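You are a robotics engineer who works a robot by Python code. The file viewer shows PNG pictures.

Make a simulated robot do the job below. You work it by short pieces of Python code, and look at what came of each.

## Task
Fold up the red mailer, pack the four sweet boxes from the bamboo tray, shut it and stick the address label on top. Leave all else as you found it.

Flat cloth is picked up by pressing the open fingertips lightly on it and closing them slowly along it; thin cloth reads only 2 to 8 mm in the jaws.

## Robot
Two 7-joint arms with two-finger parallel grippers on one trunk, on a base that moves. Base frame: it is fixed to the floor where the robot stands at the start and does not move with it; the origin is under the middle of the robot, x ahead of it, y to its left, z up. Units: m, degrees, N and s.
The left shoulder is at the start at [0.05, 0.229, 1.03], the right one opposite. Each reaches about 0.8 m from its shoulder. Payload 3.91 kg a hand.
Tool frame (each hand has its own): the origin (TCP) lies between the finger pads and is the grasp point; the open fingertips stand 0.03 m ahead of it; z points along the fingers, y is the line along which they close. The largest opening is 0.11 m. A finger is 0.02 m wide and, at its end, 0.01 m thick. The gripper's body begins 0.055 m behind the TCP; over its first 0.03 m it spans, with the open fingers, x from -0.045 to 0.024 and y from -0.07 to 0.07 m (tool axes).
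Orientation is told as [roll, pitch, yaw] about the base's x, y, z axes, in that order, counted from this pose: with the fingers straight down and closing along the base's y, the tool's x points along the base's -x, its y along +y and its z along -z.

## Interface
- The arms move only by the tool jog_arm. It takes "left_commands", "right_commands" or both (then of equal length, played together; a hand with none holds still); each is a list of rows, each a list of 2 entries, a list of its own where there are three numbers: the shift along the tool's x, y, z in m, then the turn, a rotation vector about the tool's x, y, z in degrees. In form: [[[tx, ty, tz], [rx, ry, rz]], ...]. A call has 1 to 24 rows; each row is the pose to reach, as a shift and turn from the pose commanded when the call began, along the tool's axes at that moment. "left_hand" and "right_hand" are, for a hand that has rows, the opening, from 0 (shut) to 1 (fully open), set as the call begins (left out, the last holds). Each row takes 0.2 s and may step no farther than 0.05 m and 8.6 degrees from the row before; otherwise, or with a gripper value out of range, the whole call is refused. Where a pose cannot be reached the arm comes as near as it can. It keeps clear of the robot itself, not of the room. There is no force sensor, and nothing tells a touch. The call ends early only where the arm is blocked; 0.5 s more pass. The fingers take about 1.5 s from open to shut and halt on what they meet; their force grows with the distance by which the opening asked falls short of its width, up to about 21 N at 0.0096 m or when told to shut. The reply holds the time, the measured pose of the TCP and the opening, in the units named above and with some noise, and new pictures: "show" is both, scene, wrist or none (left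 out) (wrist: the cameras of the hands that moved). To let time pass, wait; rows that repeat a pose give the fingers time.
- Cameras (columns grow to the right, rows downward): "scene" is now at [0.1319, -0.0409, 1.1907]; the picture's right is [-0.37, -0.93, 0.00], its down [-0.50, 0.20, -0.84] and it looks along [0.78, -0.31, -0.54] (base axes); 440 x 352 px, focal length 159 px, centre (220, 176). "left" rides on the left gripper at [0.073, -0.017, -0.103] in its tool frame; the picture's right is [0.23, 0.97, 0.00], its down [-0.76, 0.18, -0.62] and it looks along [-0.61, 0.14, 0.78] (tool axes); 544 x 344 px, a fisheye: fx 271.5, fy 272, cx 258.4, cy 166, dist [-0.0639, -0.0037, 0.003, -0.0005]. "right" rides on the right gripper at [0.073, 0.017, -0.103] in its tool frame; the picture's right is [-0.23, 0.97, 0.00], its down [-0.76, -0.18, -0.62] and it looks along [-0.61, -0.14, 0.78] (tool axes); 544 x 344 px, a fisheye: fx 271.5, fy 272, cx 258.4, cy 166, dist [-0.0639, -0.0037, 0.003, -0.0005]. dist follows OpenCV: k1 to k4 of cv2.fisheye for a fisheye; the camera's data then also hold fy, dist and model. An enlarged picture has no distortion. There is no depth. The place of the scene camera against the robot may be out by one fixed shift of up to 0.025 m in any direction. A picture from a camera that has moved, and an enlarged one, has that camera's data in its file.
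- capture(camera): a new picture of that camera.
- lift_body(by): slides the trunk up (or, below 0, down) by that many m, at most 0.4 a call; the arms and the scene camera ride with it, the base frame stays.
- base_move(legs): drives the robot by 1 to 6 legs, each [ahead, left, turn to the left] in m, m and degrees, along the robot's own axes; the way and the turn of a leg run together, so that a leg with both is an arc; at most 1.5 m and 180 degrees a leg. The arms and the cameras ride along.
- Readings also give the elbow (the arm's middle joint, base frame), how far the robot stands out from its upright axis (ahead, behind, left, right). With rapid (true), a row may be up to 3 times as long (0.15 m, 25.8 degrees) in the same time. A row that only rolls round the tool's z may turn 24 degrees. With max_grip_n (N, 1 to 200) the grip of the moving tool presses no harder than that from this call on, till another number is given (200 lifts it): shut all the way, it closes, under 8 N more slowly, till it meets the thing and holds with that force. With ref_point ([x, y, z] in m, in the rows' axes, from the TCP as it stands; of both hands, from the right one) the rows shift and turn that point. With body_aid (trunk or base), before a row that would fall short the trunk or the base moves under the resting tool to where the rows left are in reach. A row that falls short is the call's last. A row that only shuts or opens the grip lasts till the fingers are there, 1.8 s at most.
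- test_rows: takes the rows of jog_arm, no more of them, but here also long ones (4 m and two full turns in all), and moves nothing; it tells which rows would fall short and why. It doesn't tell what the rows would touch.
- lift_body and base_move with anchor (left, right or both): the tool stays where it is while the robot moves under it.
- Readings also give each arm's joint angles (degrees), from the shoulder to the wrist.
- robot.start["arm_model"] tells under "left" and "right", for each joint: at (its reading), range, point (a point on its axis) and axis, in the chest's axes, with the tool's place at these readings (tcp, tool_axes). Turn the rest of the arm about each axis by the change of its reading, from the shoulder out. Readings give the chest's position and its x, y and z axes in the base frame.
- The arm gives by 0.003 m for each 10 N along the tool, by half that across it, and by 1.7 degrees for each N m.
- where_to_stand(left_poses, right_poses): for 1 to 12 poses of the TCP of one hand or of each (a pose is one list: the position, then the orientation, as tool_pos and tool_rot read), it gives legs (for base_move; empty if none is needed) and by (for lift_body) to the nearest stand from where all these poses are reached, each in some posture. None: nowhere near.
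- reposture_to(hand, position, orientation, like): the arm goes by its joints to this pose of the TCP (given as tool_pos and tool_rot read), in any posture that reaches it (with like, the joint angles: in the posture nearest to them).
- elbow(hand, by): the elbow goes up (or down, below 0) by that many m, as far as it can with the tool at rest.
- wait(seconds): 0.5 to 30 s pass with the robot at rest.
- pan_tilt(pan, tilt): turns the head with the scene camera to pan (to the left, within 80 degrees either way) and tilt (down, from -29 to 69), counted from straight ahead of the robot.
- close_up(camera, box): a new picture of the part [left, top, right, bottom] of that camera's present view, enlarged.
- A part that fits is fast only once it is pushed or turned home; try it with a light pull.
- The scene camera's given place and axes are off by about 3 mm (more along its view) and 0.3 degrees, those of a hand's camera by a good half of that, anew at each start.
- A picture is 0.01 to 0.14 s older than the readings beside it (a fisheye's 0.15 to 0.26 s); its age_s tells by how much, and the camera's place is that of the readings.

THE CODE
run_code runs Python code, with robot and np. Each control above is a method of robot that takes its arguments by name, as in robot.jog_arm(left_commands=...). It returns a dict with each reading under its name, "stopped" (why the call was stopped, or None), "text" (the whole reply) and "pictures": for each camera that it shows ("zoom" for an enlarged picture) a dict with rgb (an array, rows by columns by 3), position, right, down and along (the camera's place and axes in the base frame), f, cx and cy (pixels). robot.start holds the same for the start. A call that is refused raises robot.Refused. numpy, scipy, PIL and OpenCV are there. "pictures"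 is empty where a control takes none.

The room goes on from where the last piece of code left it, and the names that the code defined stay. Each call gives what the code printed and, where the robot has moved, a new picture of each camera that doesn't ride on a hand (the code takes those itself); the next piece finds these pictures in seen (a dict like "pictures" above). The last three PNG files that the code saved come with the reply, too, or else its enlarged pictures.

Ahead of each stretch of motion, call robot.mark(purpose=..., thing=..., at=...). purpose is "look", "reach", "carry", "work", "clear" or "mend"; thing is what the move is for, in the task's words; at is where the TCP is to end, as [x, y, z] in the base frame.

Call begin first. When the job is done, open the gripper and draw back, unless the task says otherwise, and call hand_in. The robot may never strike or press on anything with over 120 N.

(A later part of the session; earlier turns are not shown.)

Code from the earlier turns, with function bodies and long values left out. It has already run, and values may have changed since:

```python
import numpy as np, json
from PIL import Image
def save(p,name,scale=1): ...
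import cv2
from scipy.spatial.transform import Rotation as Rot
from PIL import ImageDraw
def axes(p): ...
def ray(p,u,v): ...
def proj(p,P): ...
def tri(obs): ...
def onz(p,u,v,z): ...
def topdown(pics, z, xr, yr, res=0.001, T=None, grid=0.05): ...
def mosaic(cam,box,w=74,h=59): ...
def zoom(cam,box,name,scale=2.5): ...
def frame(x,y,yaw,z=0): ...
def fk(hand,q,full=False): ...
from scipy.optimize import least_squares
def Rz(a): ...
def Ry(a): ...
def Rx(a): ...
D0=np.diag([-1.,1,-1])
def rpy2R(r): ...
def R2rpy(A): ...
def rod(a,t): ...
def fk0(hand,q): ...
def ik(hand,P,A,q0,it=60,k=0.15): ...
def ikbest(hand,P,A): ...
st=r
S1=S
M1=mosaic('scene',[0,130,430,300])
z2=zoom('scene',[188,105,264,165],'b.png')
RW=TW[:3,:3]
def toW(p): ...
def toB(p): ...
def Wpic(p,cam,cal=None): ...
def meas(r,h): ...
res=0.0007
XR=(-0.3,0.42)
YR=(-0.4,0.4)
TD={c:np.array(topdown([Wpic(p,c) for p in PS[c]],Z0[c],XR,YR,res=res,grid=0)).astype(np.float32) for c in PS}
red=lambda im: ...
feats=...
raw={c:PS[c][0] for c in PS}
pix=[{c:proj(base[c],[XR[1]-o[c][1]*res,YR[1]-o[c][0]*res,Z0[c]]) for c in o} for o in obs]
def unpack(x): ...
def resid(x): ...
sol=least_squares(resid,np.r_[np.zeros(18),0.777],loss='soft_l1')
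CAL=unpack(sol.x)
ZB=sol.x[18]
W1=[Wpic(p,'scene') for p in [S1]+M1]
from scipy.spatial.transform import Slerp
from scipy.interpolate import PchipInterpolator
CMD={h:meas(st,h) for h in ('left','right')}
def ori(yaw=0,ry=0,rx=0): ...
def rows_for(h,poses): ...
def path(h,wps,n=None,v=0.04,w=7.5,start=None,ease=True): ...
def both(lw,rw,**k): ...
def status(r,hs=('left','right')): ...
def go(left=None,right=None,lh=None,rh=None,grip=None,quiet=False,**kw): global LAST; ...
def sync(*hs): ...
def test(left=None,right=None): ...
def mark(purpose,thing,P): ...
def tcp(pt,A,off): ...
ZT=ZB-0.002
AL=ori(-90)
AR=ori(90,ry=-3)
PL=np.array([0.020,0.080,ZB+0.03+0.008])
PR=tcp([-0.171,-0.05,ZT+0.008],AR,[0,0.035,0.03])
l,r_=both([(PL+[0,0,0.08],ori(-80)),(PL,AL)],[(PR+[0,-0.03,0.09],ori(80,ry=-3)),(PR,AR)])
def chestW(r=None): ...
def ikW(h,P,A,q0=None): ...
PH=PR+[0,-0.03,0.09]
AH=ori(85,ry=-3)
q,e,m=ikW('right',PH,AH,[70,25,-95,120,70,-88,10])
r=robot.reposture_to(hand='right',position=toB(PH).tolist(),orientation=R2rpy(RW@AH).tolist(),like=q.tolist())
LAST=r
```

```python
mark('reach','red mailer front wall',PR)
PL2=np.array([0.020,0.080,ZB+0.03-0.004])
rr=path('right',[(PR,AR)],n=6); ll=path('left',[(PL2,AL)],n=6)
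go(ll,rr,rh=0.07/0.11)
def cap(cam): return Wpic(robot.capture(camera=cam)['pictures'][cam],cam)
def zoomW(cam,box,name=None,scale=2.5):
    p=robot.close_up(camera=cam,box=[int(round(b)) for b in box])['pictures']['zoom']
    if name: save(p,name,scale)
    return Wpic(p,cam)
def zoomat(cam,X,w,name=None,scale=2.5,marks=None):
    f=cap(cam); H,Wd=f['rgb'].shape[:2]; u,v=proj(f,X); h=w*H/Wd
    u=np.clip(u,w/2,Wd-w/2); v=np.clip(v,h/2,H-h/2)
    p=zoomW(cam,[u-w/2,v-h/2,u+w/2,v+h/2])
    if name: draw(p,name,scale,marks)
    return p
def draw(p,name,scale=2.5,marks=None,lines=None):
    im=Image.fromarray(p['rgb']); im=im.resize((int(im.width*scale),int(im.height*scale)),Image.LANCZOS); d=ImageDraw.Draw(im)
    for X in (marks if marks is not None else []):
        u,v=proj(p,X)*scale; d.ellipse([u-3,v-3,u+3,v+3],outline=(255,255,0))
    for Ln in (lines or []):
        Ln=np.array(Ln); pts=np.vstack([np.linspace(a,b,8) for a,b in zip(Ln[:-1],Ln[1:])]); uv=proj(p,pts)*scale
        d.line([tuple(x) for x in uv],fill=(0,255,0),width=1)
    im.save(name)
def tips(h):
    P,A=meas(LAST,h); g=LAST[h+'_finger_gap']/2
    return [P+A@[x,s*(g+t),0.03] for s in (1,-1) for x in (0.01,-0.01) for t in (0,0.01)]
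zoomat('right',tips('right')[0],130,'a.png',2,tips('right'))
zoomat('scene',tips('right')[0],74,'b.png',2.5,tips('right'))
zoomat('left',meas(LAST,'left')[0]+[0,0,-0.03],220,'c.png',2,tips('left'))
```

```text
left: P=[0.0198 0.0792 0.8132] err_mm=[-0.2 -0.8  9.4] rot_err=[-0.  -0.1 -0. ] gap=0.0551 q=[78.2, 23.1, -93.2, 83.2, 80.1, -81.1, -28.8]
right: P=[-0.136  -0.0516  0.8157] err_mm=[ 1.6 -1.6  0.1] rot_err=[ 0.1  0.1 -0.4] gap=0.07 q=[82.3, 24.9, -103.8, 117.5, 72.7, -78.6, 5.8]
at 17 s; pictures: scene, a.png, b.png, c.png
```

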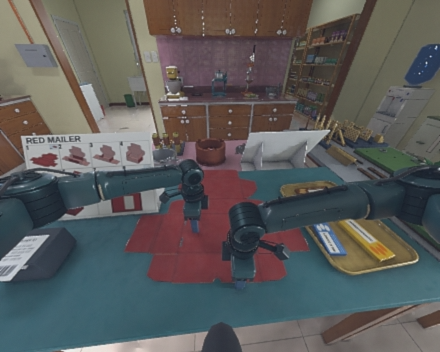

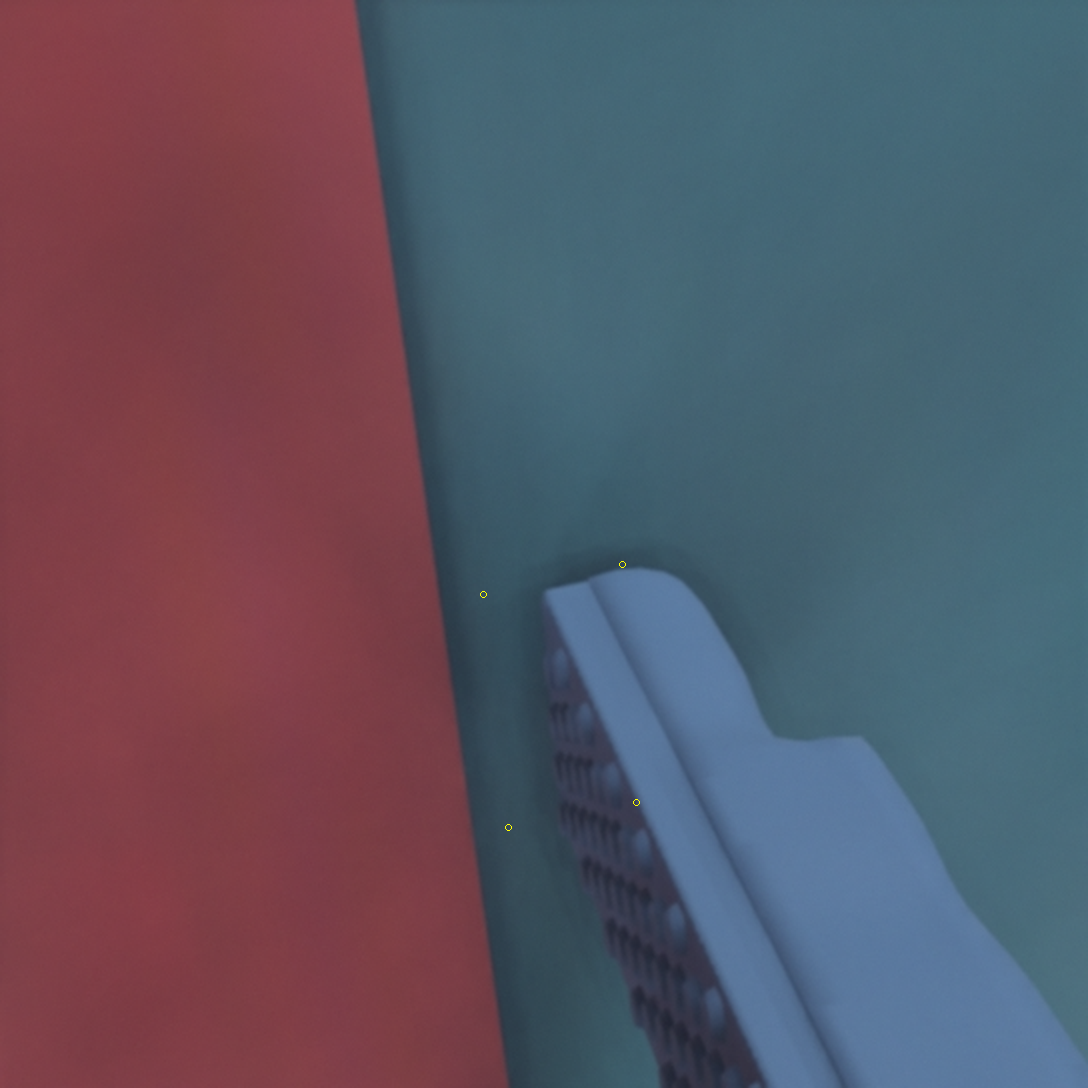

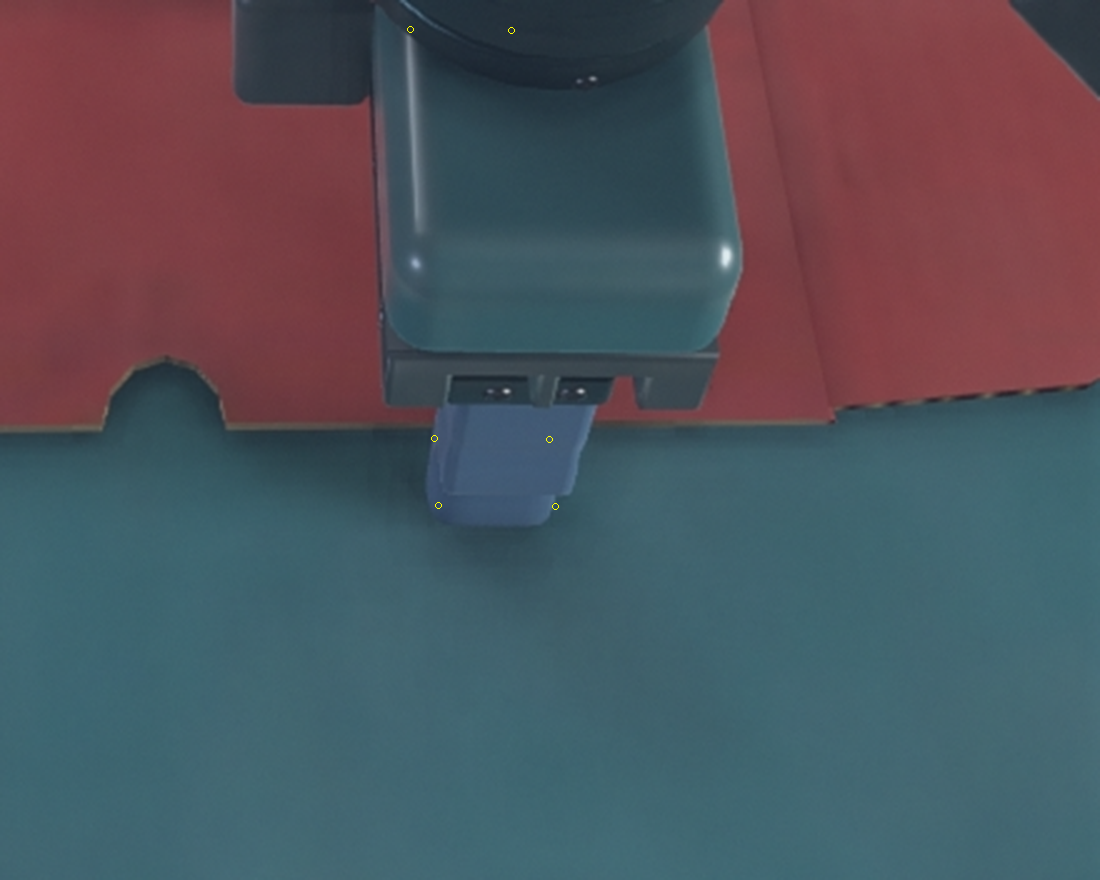

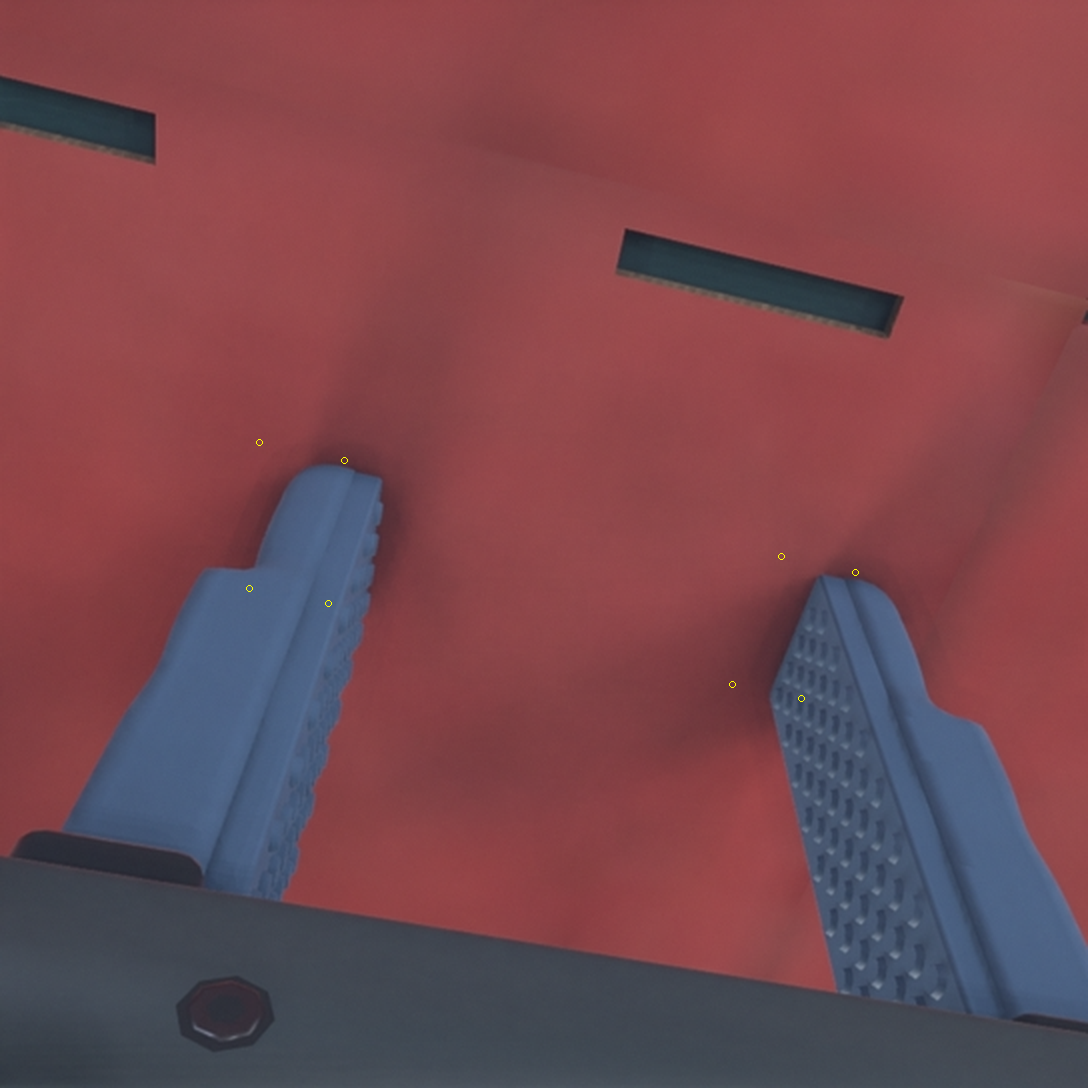

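```python
CAL={c:(np.zeros(3),np.zeros(3)) for c in CAL}
st2=LAST
def rawzoom(cam,X,w):
    f=cap(cam); H,Wd=f['rgb'].shape[:2]; u,v=proj(f,X); h=w*H/Wd if cam=='scene' else w
    return robot.close_up(camera=cam,box=[int(round(b)) for b in [u-w/2,v-h/2,u+w/2,v+h/2]])['pictures']['zoom']
ZS={}
ims=[]
for h in ('left','right'):
    tp=tips(h)
    for i in (0,4):
        p=rawzoom(h,(tp[i]+tp[i+2])/2,90); ZS[h,i]=p
        draw(Wpic(p,h),'t.png',1,[tp[i],tp[i+2]]); ims.append(np.array(Image.open('t.png')))
        print(h,i,p['f'],p['cx'],p['cy'],p['along'],proj(Wpic(p,h),np.array([tp[i],tp[i+2]])))
Image.fromarray(np.vstack([np.hstack(ims[:2]),np.hstack(ims[2:])])).save('a.png')
p=rawzoom('scene',meas(LAST,'left')[0]+[0,0,-0.02],74); ZS['s','l']=p; draw(Wpic(p,'scene'),'b.png',2.5,tips('left'))
```

```text
left 0 1508.1 -3.3 484.1 [-0.0941 -0.6148 -0.7831] [[288.3899 203.0103]
 [222.9716 368.9085]]
left 4 1457.6 566.6 592.4 [-0.0941 -0.6148 -0.7831] [[302.8354 202.5845]
 [279.957  380.7087]]
right 0 1427.7 -71.5 589.2 [ 0.3987  0.4927 -0.7734] [[239.5151 203.7631]
 [256.9827 378.7964]]
right 4 1461.7 632.1 451.4 [ 0.3987  0.4927 -0.7734] [[259.5569 203.2493]
 [328.4101 360.4751]]
at 17 s; pictures: t.png, a.png, b.png
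```

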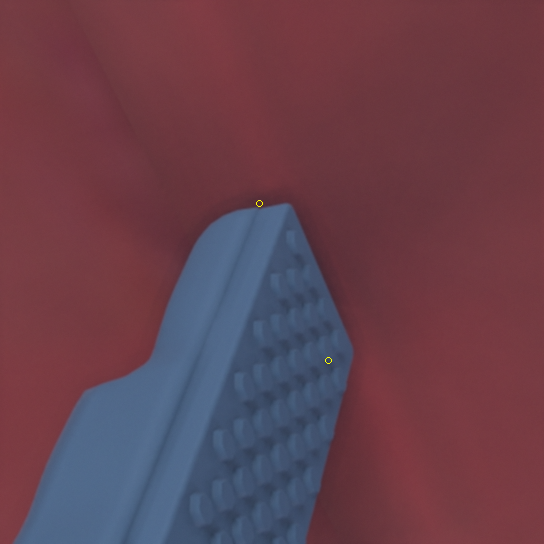

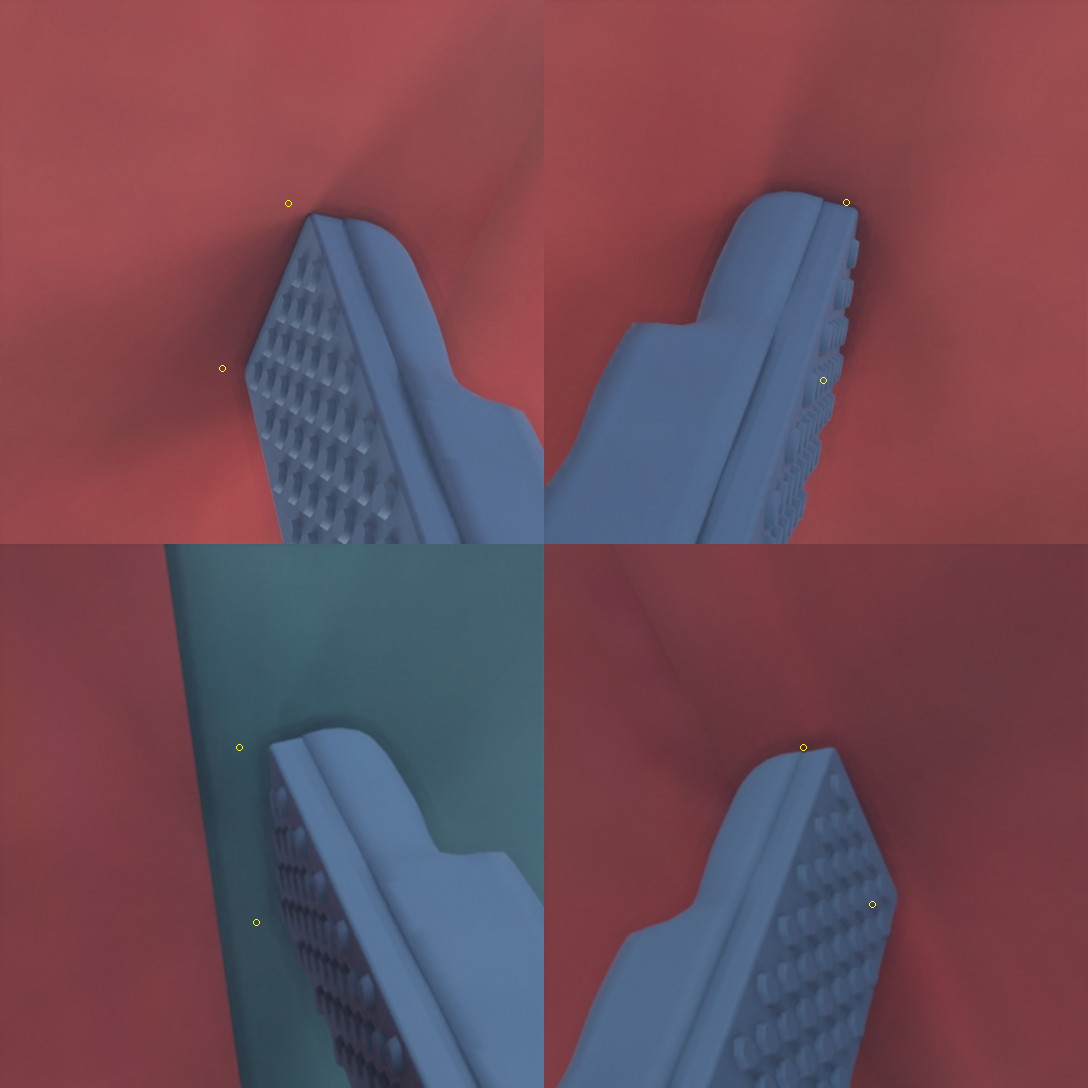

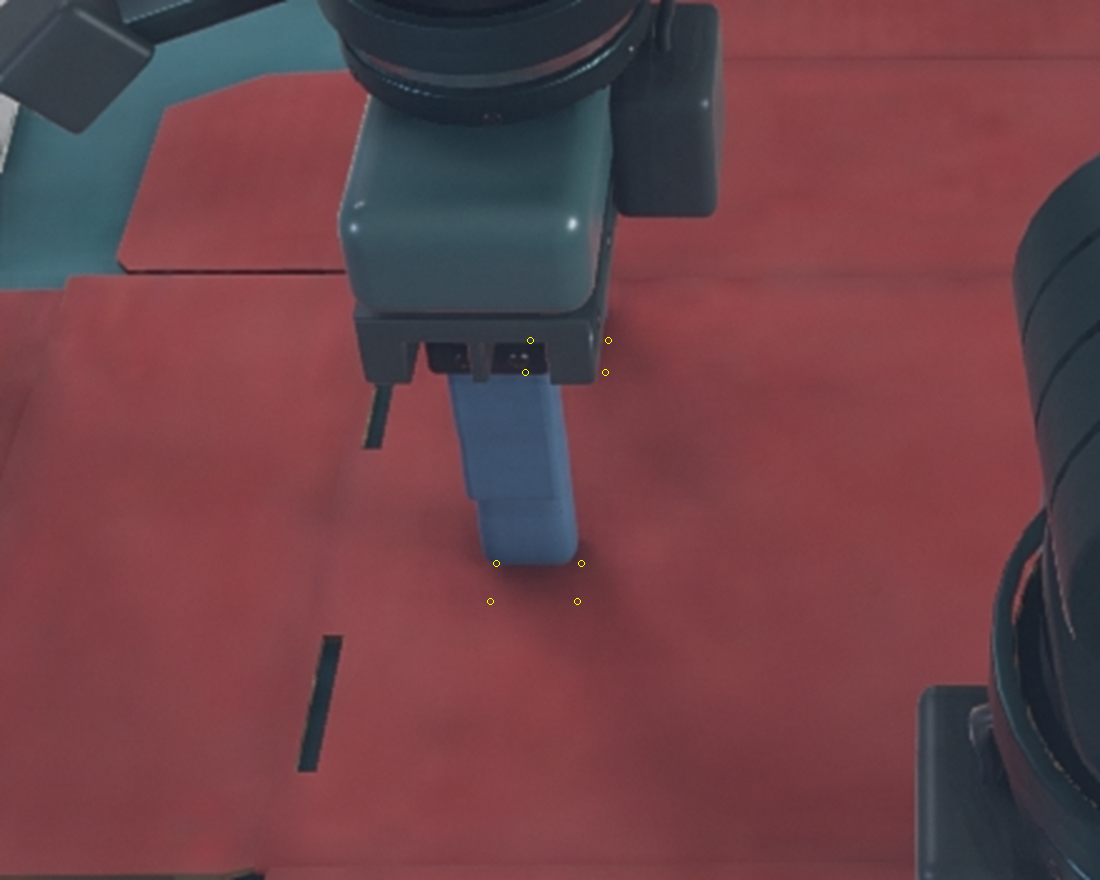

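```python
tipobs2=[('left',0,[1,1],(313,213)),('left',0,[-1,1],(245,373)),('left',4,[1,-1],(314,208)),('right',0,[1,1],(270,201)),('right',4,[1,-1],(290,203)),('right',4,[-1,-1],(353,349))]
# near views: match features against the scene top-down
CALold=unpack(sol.x)
L2=robot.capture(camera='left')['pictures']['left']; R2=robot.capture(camera='right')['pictures']['right']; S2=robot.capture(camera='scene')['pictures']['scene']
ML2=[robot.close_up(camera='left',box=b)['pictures']['zoom'] for b in ([130,0,350,200],[280,0,480,200])]
MR2=[robot.close_up(camera='right',box=b)['pictures']['zoom'] for b in ([60,0,280,220],[220,0,440,220])]
M2=mosaic('scene',[115,190,320,290])
PS2={'left':[L2]+ML2,'right':[R2]+MR2,'scene':[S2]+M2}; Z2={'left':0.783,'right':0.783,'scene':0.797}
TD2={c:np.array(topdown([Wpic(p,c) for p in PS2[c]],Z2[c],XR,YR,res=res,grid=0)).astype(np.float32) for c in PS2}
Image.fromarray(np.hstack([TD2['left'][400:900,150:600],TD2['right'][400:900,500:950]]).astype(np.uint8)).save('a.png')
Image.fromarray(TD2['scene'][300:900].astype(np.uint8)).save('b.png')
pix2=[]
for k,(c,r_) in enumerate(feats):
    t=red(TD['scene'])[r_-28:r_+29,c-28:c+29]; o={}
    for cam in PS2:
        s=red(TD2[cam])[r_-48:r_+49,c-48:c+49]
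        m=cv2.matchTemplate(s,t,cv2.TM_CCOEFF_NORMED); i,j=np.unravel_index(m.argmax(),m.shape)
        if m.max()>0.88 and 0<i<40 and 0<j<40:
            di=(m[i-1,j]-m[i+1,j])/(2*(m[i-1,j]-2*m[i,j]+m[i+1,j])); dj=(m[i,j-1]-m[i,j+1])/(2*(m[i,j-1]-2*m[i,j]+m[i,j+1]))
            o[cam]=np.array((c+j-20+dj,r_+i-20+di))
    print(c,r_,{a:np.round(b-[c,r_],1) for a,b in o.items()})
    pix2.append({a:proj(Wpic(PS2[a][0],a),[XR[1]-b[1]*res,YR[1]-b[0]*res,Z2[a]]) for a,b in o.items()})
```

```text
396 549 {'left': array([3.3, 6.6])}
397 667 {'left': array([3.5, 3.3]), 'scene': array([2.7, 6.1])}
728 547 {'right': array([-3.5, 14.7])}
729 665 {'right': array([-3.4, 10. ])}
150 713 {'scene': array([6.2, 5.4])}
150 507 {'scene': array([6.4, 8.4])}
975 502 {}
975 709 {'scene': array([-5.9,  5.6])}
286 407 {'left': array([ 6.7, 10. ]), 'scene': array([4.7, 9.8])}
838 405 {}
299 209 {}
821 207 {'scene': array([-3.9,  4.9])}
289 810 {'scene': array([4.3, 3.9])}
840 805 {'scene': array([-3.8,  4.2])}
565 822 {'left': array([-1.6, -0.6]), 'scene': array([0.2, 3.9])}
399 166 {'left': array([ 1.8, 14.9])}
720 164 {'scene': array([-4.3,  9.5])}
395 380 {'left': array([ 3.3, 10.2])}
725 380 {'scene': array([1.1, 8.7])}
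280 724 {'scene': array([4.5, 5.3])}
850 720 {}
at 17 s; pictures: a.png, b.png
```

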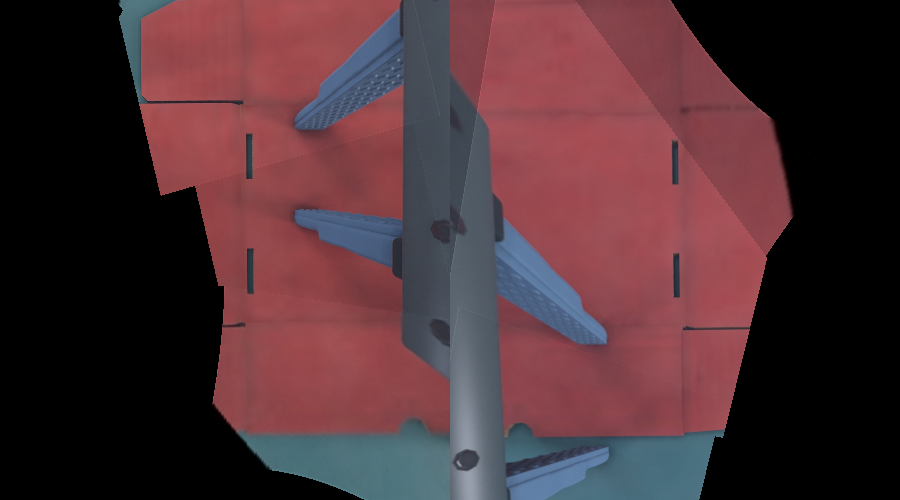

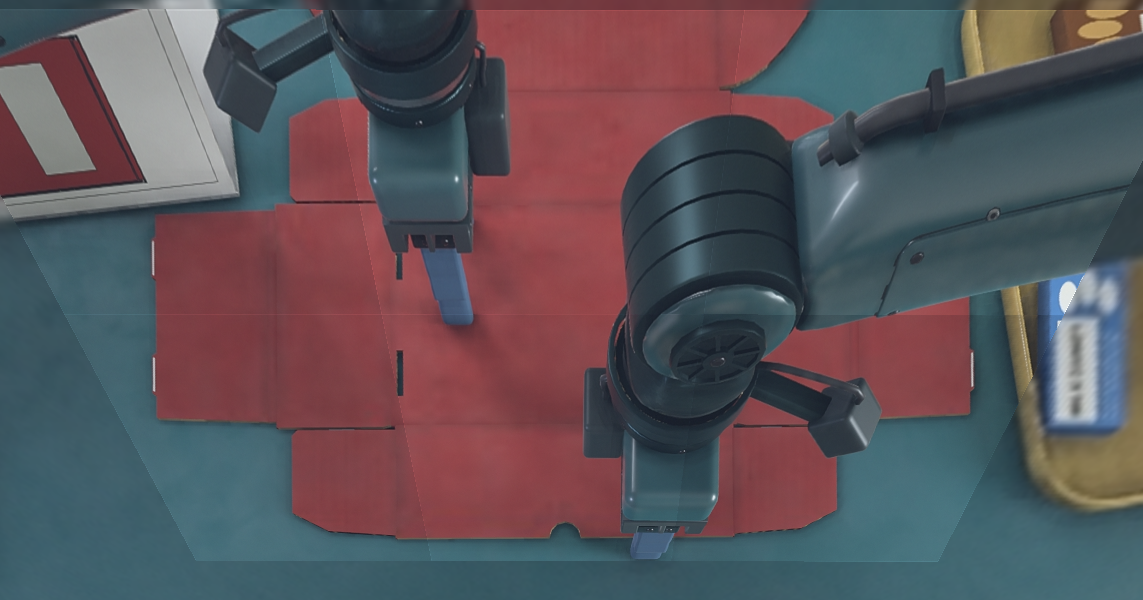

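```python
for k in (14,15): pix2[k].pop('left')
for k in (18,): pix2[k].pop('scene')
raw2={c:PS2[c][0] for c in PS2}
def resid2(x):
    cal=unpack(x); z=x[18]; e=x[19]; zt=x[20]; out=[]
    pp={c:Wpic(raw[c],c,cal) for c in raw}; p2={c:Wpic(raw2[c],c,cal) for c in raw2}
    for o,o2 in zip(pix,pix2):
        pts=np.array([onz(pp[c],*o[c],z)[:2] for c in o]+[onz(p2[c],*o2[c],z)[:2] for c in o2])
        if len(pts)>1: out+=list(((pts-pts.mean(0))/0.0005).ravel())
    zq=Wpic(z2,'scene',cal); P,A=meas(st,'left')
    for s,uv in ((1,(197,741)),(-1,(877,742))): out+=list((proj(zq,P+A@[0.01,s*(0.055+e),zt])-np.array(uv)/2.5)/1.5)
    for h,i,(sx,sy),uv in tipobs2:
        P,A=meas(st2,h); g=st2[h+'_finger_gap']/2
        out+=list((proj(Wpic(ZS[h,i],h,cal),P+A@[sx*0.01,sy*(g+e),zt])-np.array(uv))/2.5)
    P,A=meas(st2,'left')
    out+=list((proj(Wpic(ZS['s','l'],'scene',cal),P+A@[0,-0.0275-0.0085,zt-0.001])-np.array([530,564])/2.5)/2)
    out+=[(P[2]-zt+0.0004-z)/0.001,e/0.0005,(zt-0.03)/0.001]
    out+=list(x[0:3]/0.015)+list(x[3:6]/0.004)+list(x[6:9]/0.002)+list(x[9:12]/0.003)+list(x[12:15]/0.002)+list(x[15:18]/0.003)
    return np.array(out)
sol2=least_squares(resid2,np.r_[np.zeros(18),0.783,0,0.03],loss='soft_l1'); CAL=unpack(sol2.x); print(CAL,sol2.x[18:],np.sqrt(np.mean(sol2.fun**2)))
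print(np.round(sol2.fun[-39:],1))
ZB=sol2.x[18]
pp={c:Wpic(raw[c],c) for c in raw}; p2={c:Wpic(raw2[c],c) for c in raw2}
FP=[]
for f_,o,o2 in zip(feats,pix,pix2):
    pts=np.array([onz(pp[c],*o[c],ZB)[:2] for c in o]+[onz(p2[c],*o2[c],ZB)[:2] for c in o2]); FP.append(pts.mean(0)); print(f_,pts.mean(0),np.round(np.abs(pts-pts.mean(0)).max(0)*1000,1))
topdown([Wpic(p,'right') for p in PS2['right']],ZB,(-0.2,-0.06),(-0.16,0.02),res=0.0002,grid=0.01).save('a.png')
```

```text
{'scene': (array([-0.0006, -0.0029, -0.0143]), array([0.0018, 0.0003, 0.0021])), 'left': (array([-0.0034, -0.0008, -0.0001]), array([-0.0025,  0.0112,  0.0025])), 'right': (array([-0.0033,  0.0006, -0.0025]), array([-0.0001,  0.0049,  0.0036]))} [0.781  0.0006 0.03  ] 1.5397880438153697
[-6.8  1.8 -7.5  1.8 -1.  -1.5 -0.9  0.4 -0.1 -0.7 -1.9  0.6 -2.5  0.3
 -1.3  3.8 -1.4 -2.3  2.6  1.3  0.  -0.  -0.2 -1.   0.4  0.1  0.5 -1.7
 -0.4 -0.1 -0.8  3.7  0.8 -1.7  0.3 -1.2 -0.   1.6  1.2]
(396, 549) [0.0302 0.12  ] [0.7 0.3]
(397, 667) [-0.051   0.1192] [0.4 0.4]
(728, 547) [ 0.0325 -0.1094] [1.2 1.1]
(729, 665) [-0.0489 -0.1102] [1.6 1.1]
(150, 713) [-0.0831  0.2905] [0.1 0. ]
(150, 507) [0.0596 0.2911] [0.4 0.9]
(975, 502) [ 0.0634 -0.2794] [0.  0.9]
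(975, 709) [-0.0798 -0.2812] [0.1 1.2]
(286, 407) [0.1289 0.1967] [0.3 0.7]
(838, 405) [ 0.1304 -0.1855] [0. 0.]
(299, 209) [0.2665 0.1881] [0.5 0.3]
(821, 207) [ 0.2691 -0.1732] [3.9 0.2]
(289, 810) [-0.1501  0.1938] [0.1 0.1]
(840, 805) [-0.1463 -0.1879] [0.2 0.9]
(565, 822) [-0.1581  0.0026] [0.1 0.1]
(399, 166) [0.296  0.1185] [0.7 0.2]
(720, 164) [ 0.298  -0.1032] [1.9 1.2]
(395, 380) [0.1478 0.1202] [0.6 1.5]
(725, 380) [ 0.1476 -0.1069] [0.  0.4]
(280, 724) [-0.0903  0.2001] [0.7 0.2]
(850, 720) [-0.0874 -0.195 ] [0.  0.8]
at 17 s; pictures: a.png
```

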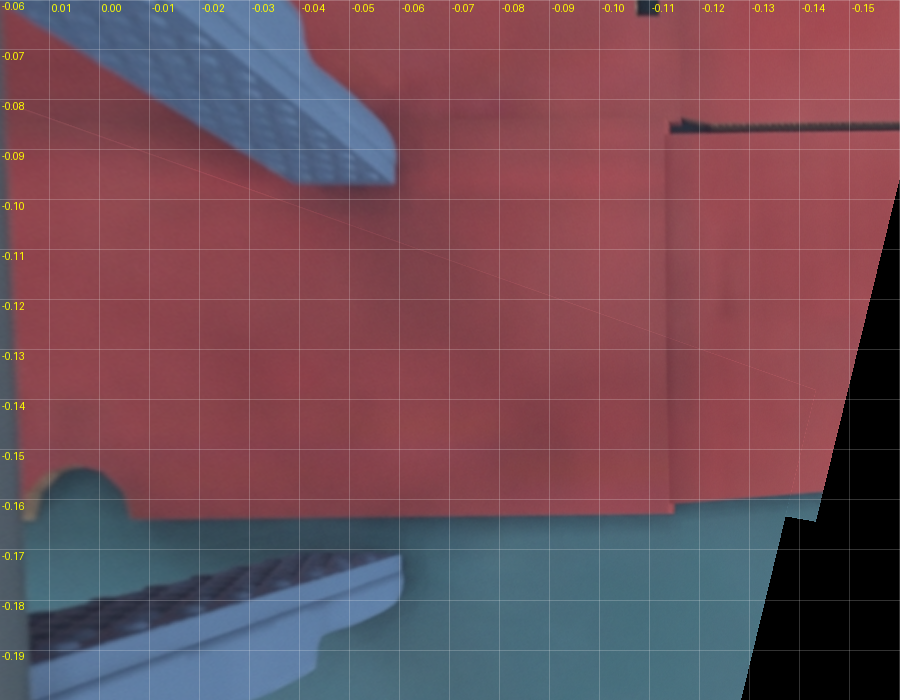

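```python
mark('reach','red mailer front wall',CMD['right'][0]+[0,0,-0.005])
Pr,Ar=CMD['right']; Pl,Al=CMD['left']
go([(Pl+[0,0,0.0015],Al),(Pl+[0,0,0.003],Al)],[(Pr+[0,0,-0.0035],Ar),(Pr+[0,0,-0.006],Ar)])
print(tips('right'))
```

```text
left: P=[0.0198 0.0792 0.8132] err_mm=[-0.2 -0.8  6.4] rot_err=[ 0. -0. -0.] gap=0.0551 q=[78.2, 23.1, -93.2, 83.2, 80.1, -81.1, -28.9]
right: P=[-0.136  -0.0512  0.8116] err_mm=[ 1.6 -1.2  2. ] rot_err=[-0.1  0.1 -0.2] gap=0.0698 q=[81.9, 24.7, -104.0, 117.1, 72.5, -78.5, 5.6]
[array([-0.1694, -0.0611,  0.7799]), array([-0.1794, -0.061 ,  0.7794]), array([-0.1693, -0.0411,  0.7799]), array([-0.1793, -0.041 ,  0.7793]), array([-0.0997, -0.0614,  0.7834]), array([-0.0897, -0.0614,  0.7839]), array([-0.0996, -0.0414,  0.7834]), array([-0.0896, -0.0414,  0.7839])]
at 18 s; pictures: scene
```

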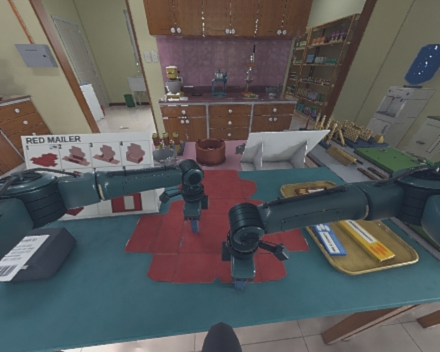

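```python
tp=tips('right')
zoomat('right',tp[0],100,'a.png',2,tp)
zoomat('right',tp[4],100,'b.png',2,tp)
zoomat('scene',tp[0],74,'c.png',2.5,tp[:4])
```

```text
at 18 s; pictures: a.png, b.png, c.png
```

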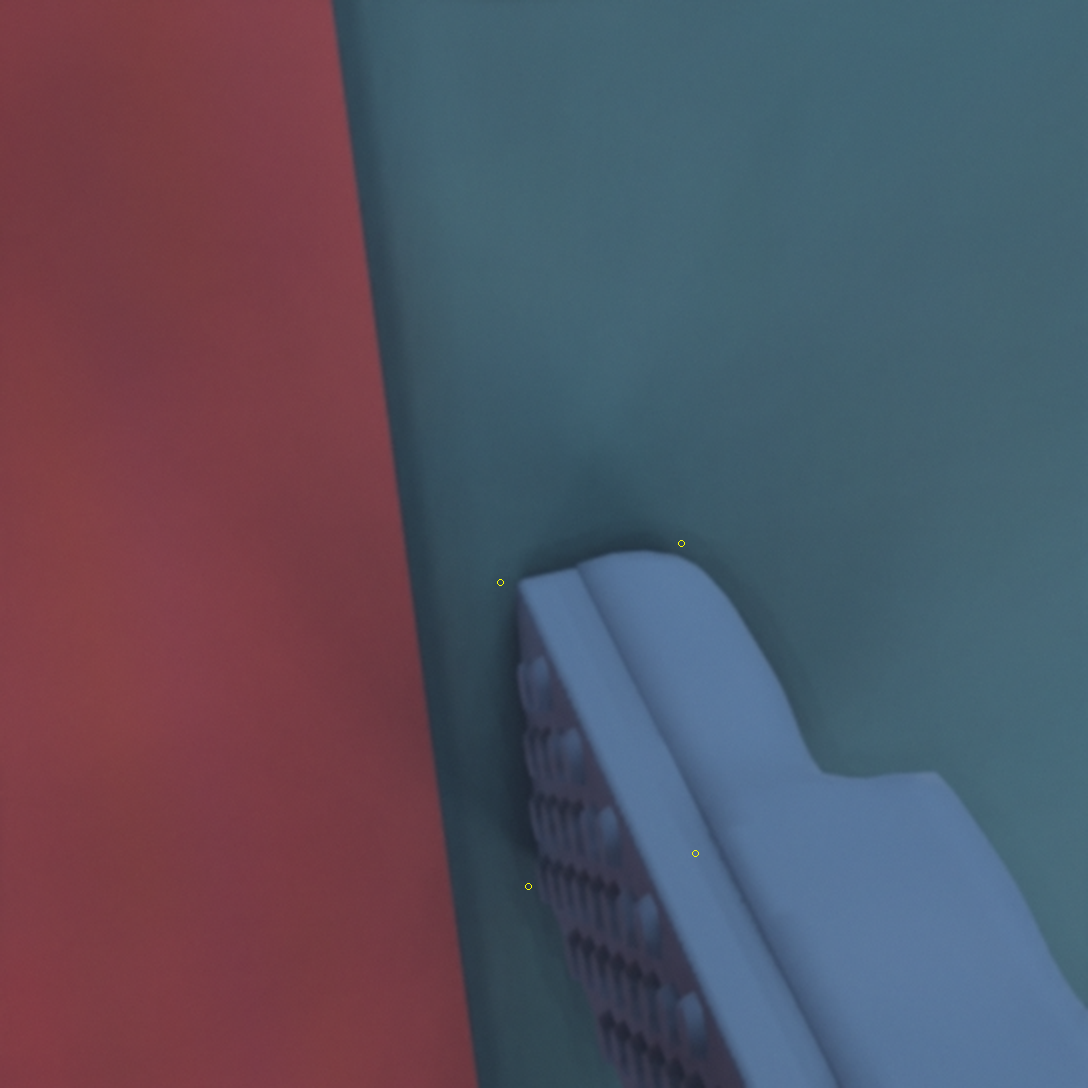

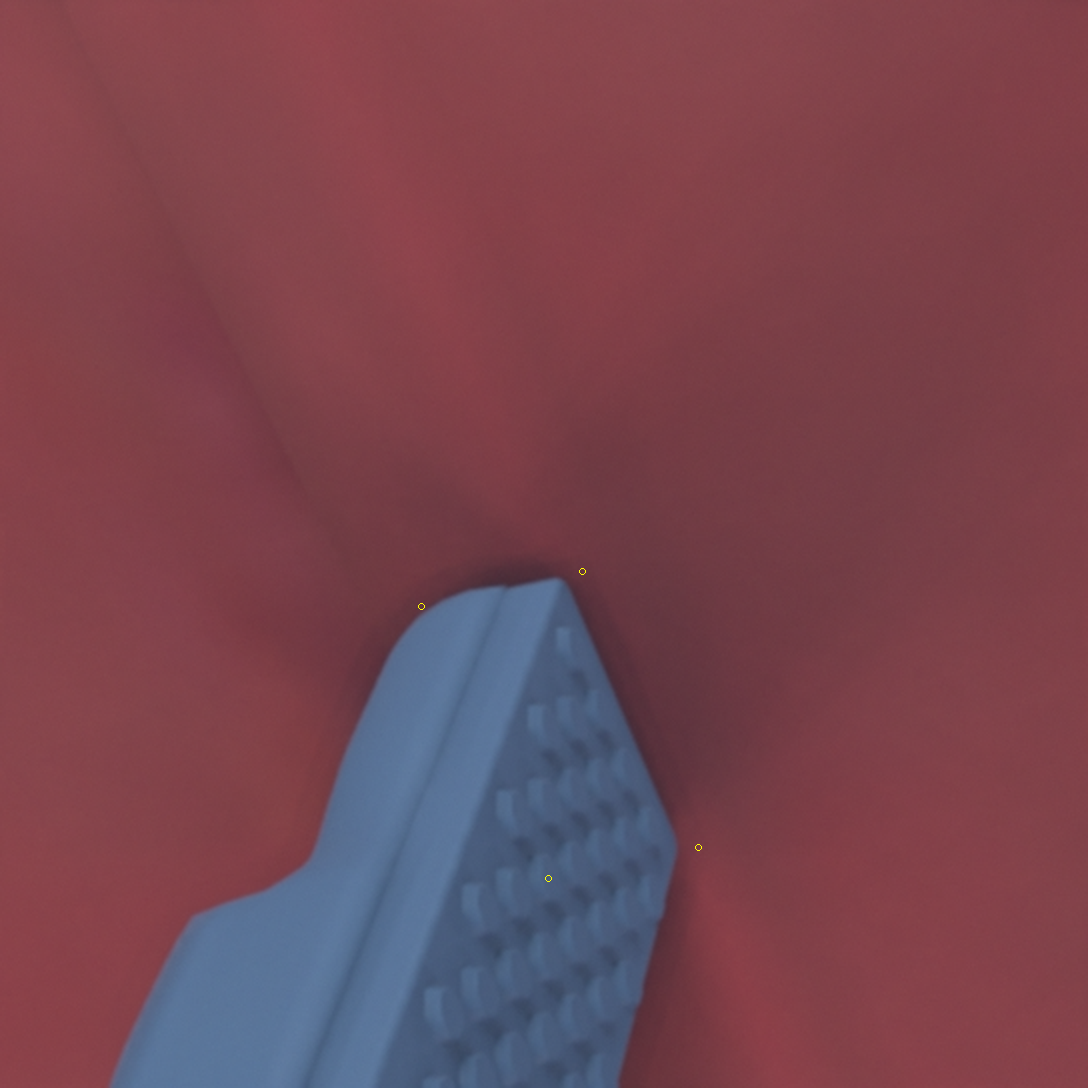

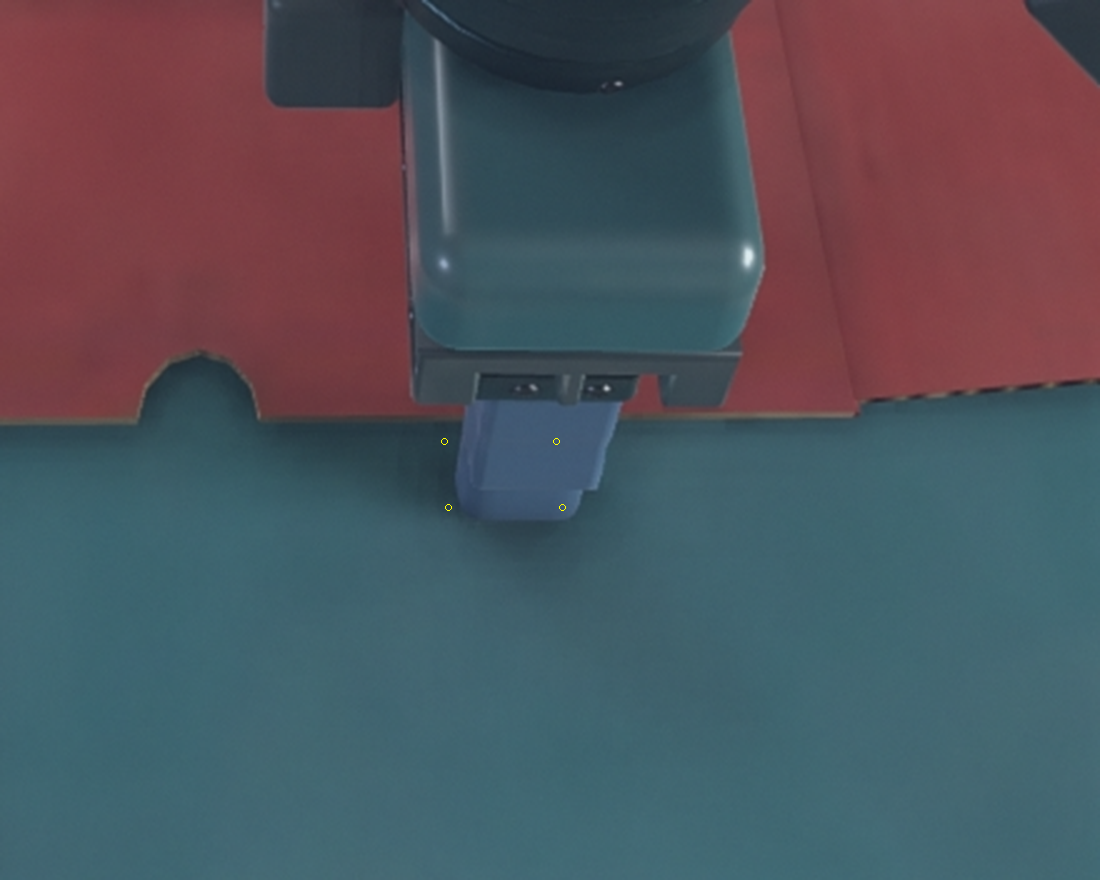

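```python
Pr,Ar=CMD['right']
piv=Pr+Ar@[0,0.035,0.03]
A2=Ry(-1.5)@Ar
go(right=[(tcp(piv,A2,[0,0.035,0.03]),A2)])
print(np.array(tips('right')))
```

```text
right: P=[-0.1367 -0.0512  0.8137] err_mm=[ 1.7 -1.2  3.2] rot_err=[ 0.2  0.4 -0. ] gap=0.0695 q=[82.1, 24.8, -104.2, 118.2, 71.0, -78.5, 6.5]
[[-0.1692 -0.0611  0.7813]
 [-0.1792 -0.0611  0.7805]
 [-0.1692 -0.0411  0.7813]
 [-0.1792 -0.0411  0.7806]
 [-0.0999 -0.0612  0.7862]
 [-0.0899 -0.0612  0.7869]
 [-0.0999 -0.0412  0.7863]
 [-0.0899 -0.0412  0.787 ]]
at 18 s; pictures: scene
```

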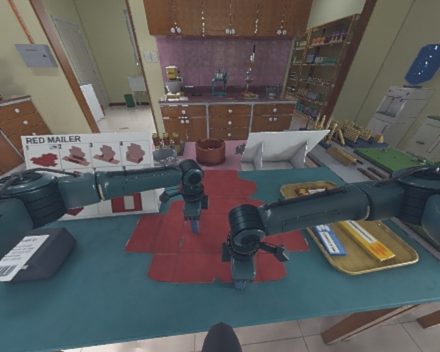

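```python
Pr,Ar=CMD['right']
mark('work','red mailer front wall',Pr+[0.06,0,0.08])
go(right=[(Pr+[0,0,0.0024],Ar)])
Pr,Ar=CMD['right']
go(right=[(Pr,Ar)]*3,rh=0.035/0.11,grip=5)
tp=tips('right'); print(np.array(tp)[[0,1,4]])
zoomat('right',tp[0],100,'a.png',2,tp)
```

```text
right: P=[-0.1374 -0.0507  0.8132] err_mm=[ 1.1 -0.7  0.3] rot_err=[0.1 0.2 0.1] gap=0.0699 q=[82.1, 24.7, -104.2, 118.4, 70.8, -78.6, 6.8]
right: P=[-0.1395 -0.0513  0.8135] err_mm=[-1.  -1.3  0.6] rot_err=[-0.   0.2  0.4] gap=0.0369 q=[82.9, 24.6, -105.0, 118.7, 71.2, -77.9, 7.0]
[[-0.1556 -0.0614  0.7822]
 [-0.1656 -0.0615  0.7815]
 [-0.1188 -0.0612  0.785 ]]
at 22 s; pictures: scene, a.png
```

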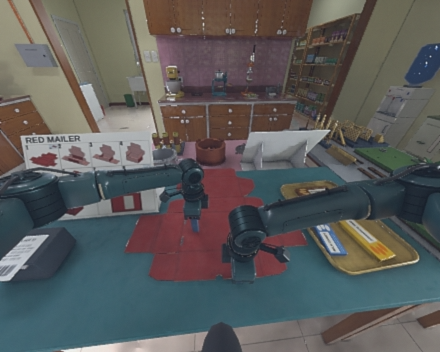

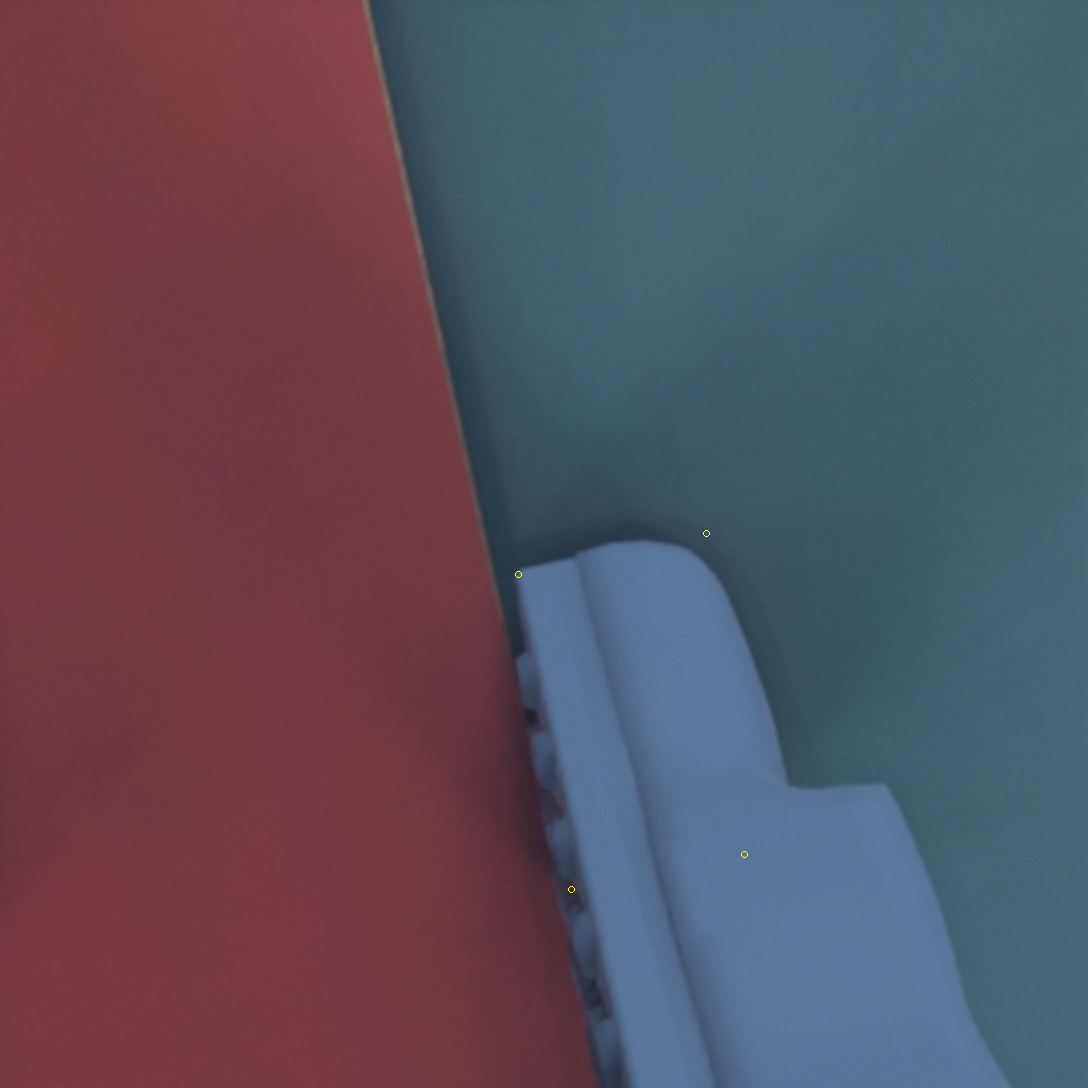

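```python
Pr,Ar=CMD['right']; P_edge0=Pr.copy()
def arcp(a,r=0.080): a=np.radians(a); return np.array([r*(1-np.cos(a)),0,r*np.sin(a)])
go(right=[(Pr+arcp(a)+[0.001,0,0],Ar) for a in (4,11,20,30,39,45)])
tp=tips('right')
zoomat('right',tp[0],260,'a.png',2,tp)
zoomat('scene',[-0.05,0,0.8],200,'b.png',2.5)
```

```text
right: P=[-0.1142 -0.0518  0.8684] err_mm=[-0.2 -1.8 -1. ] rot_err=[ 0.3 -0.2  0.2] gap=0.0355 q=[88.4, 25.7, -99.1, 117.2, 79.6, -81.9, 2.4]
at 24 s; pictures: scene, a.png, b.png
```

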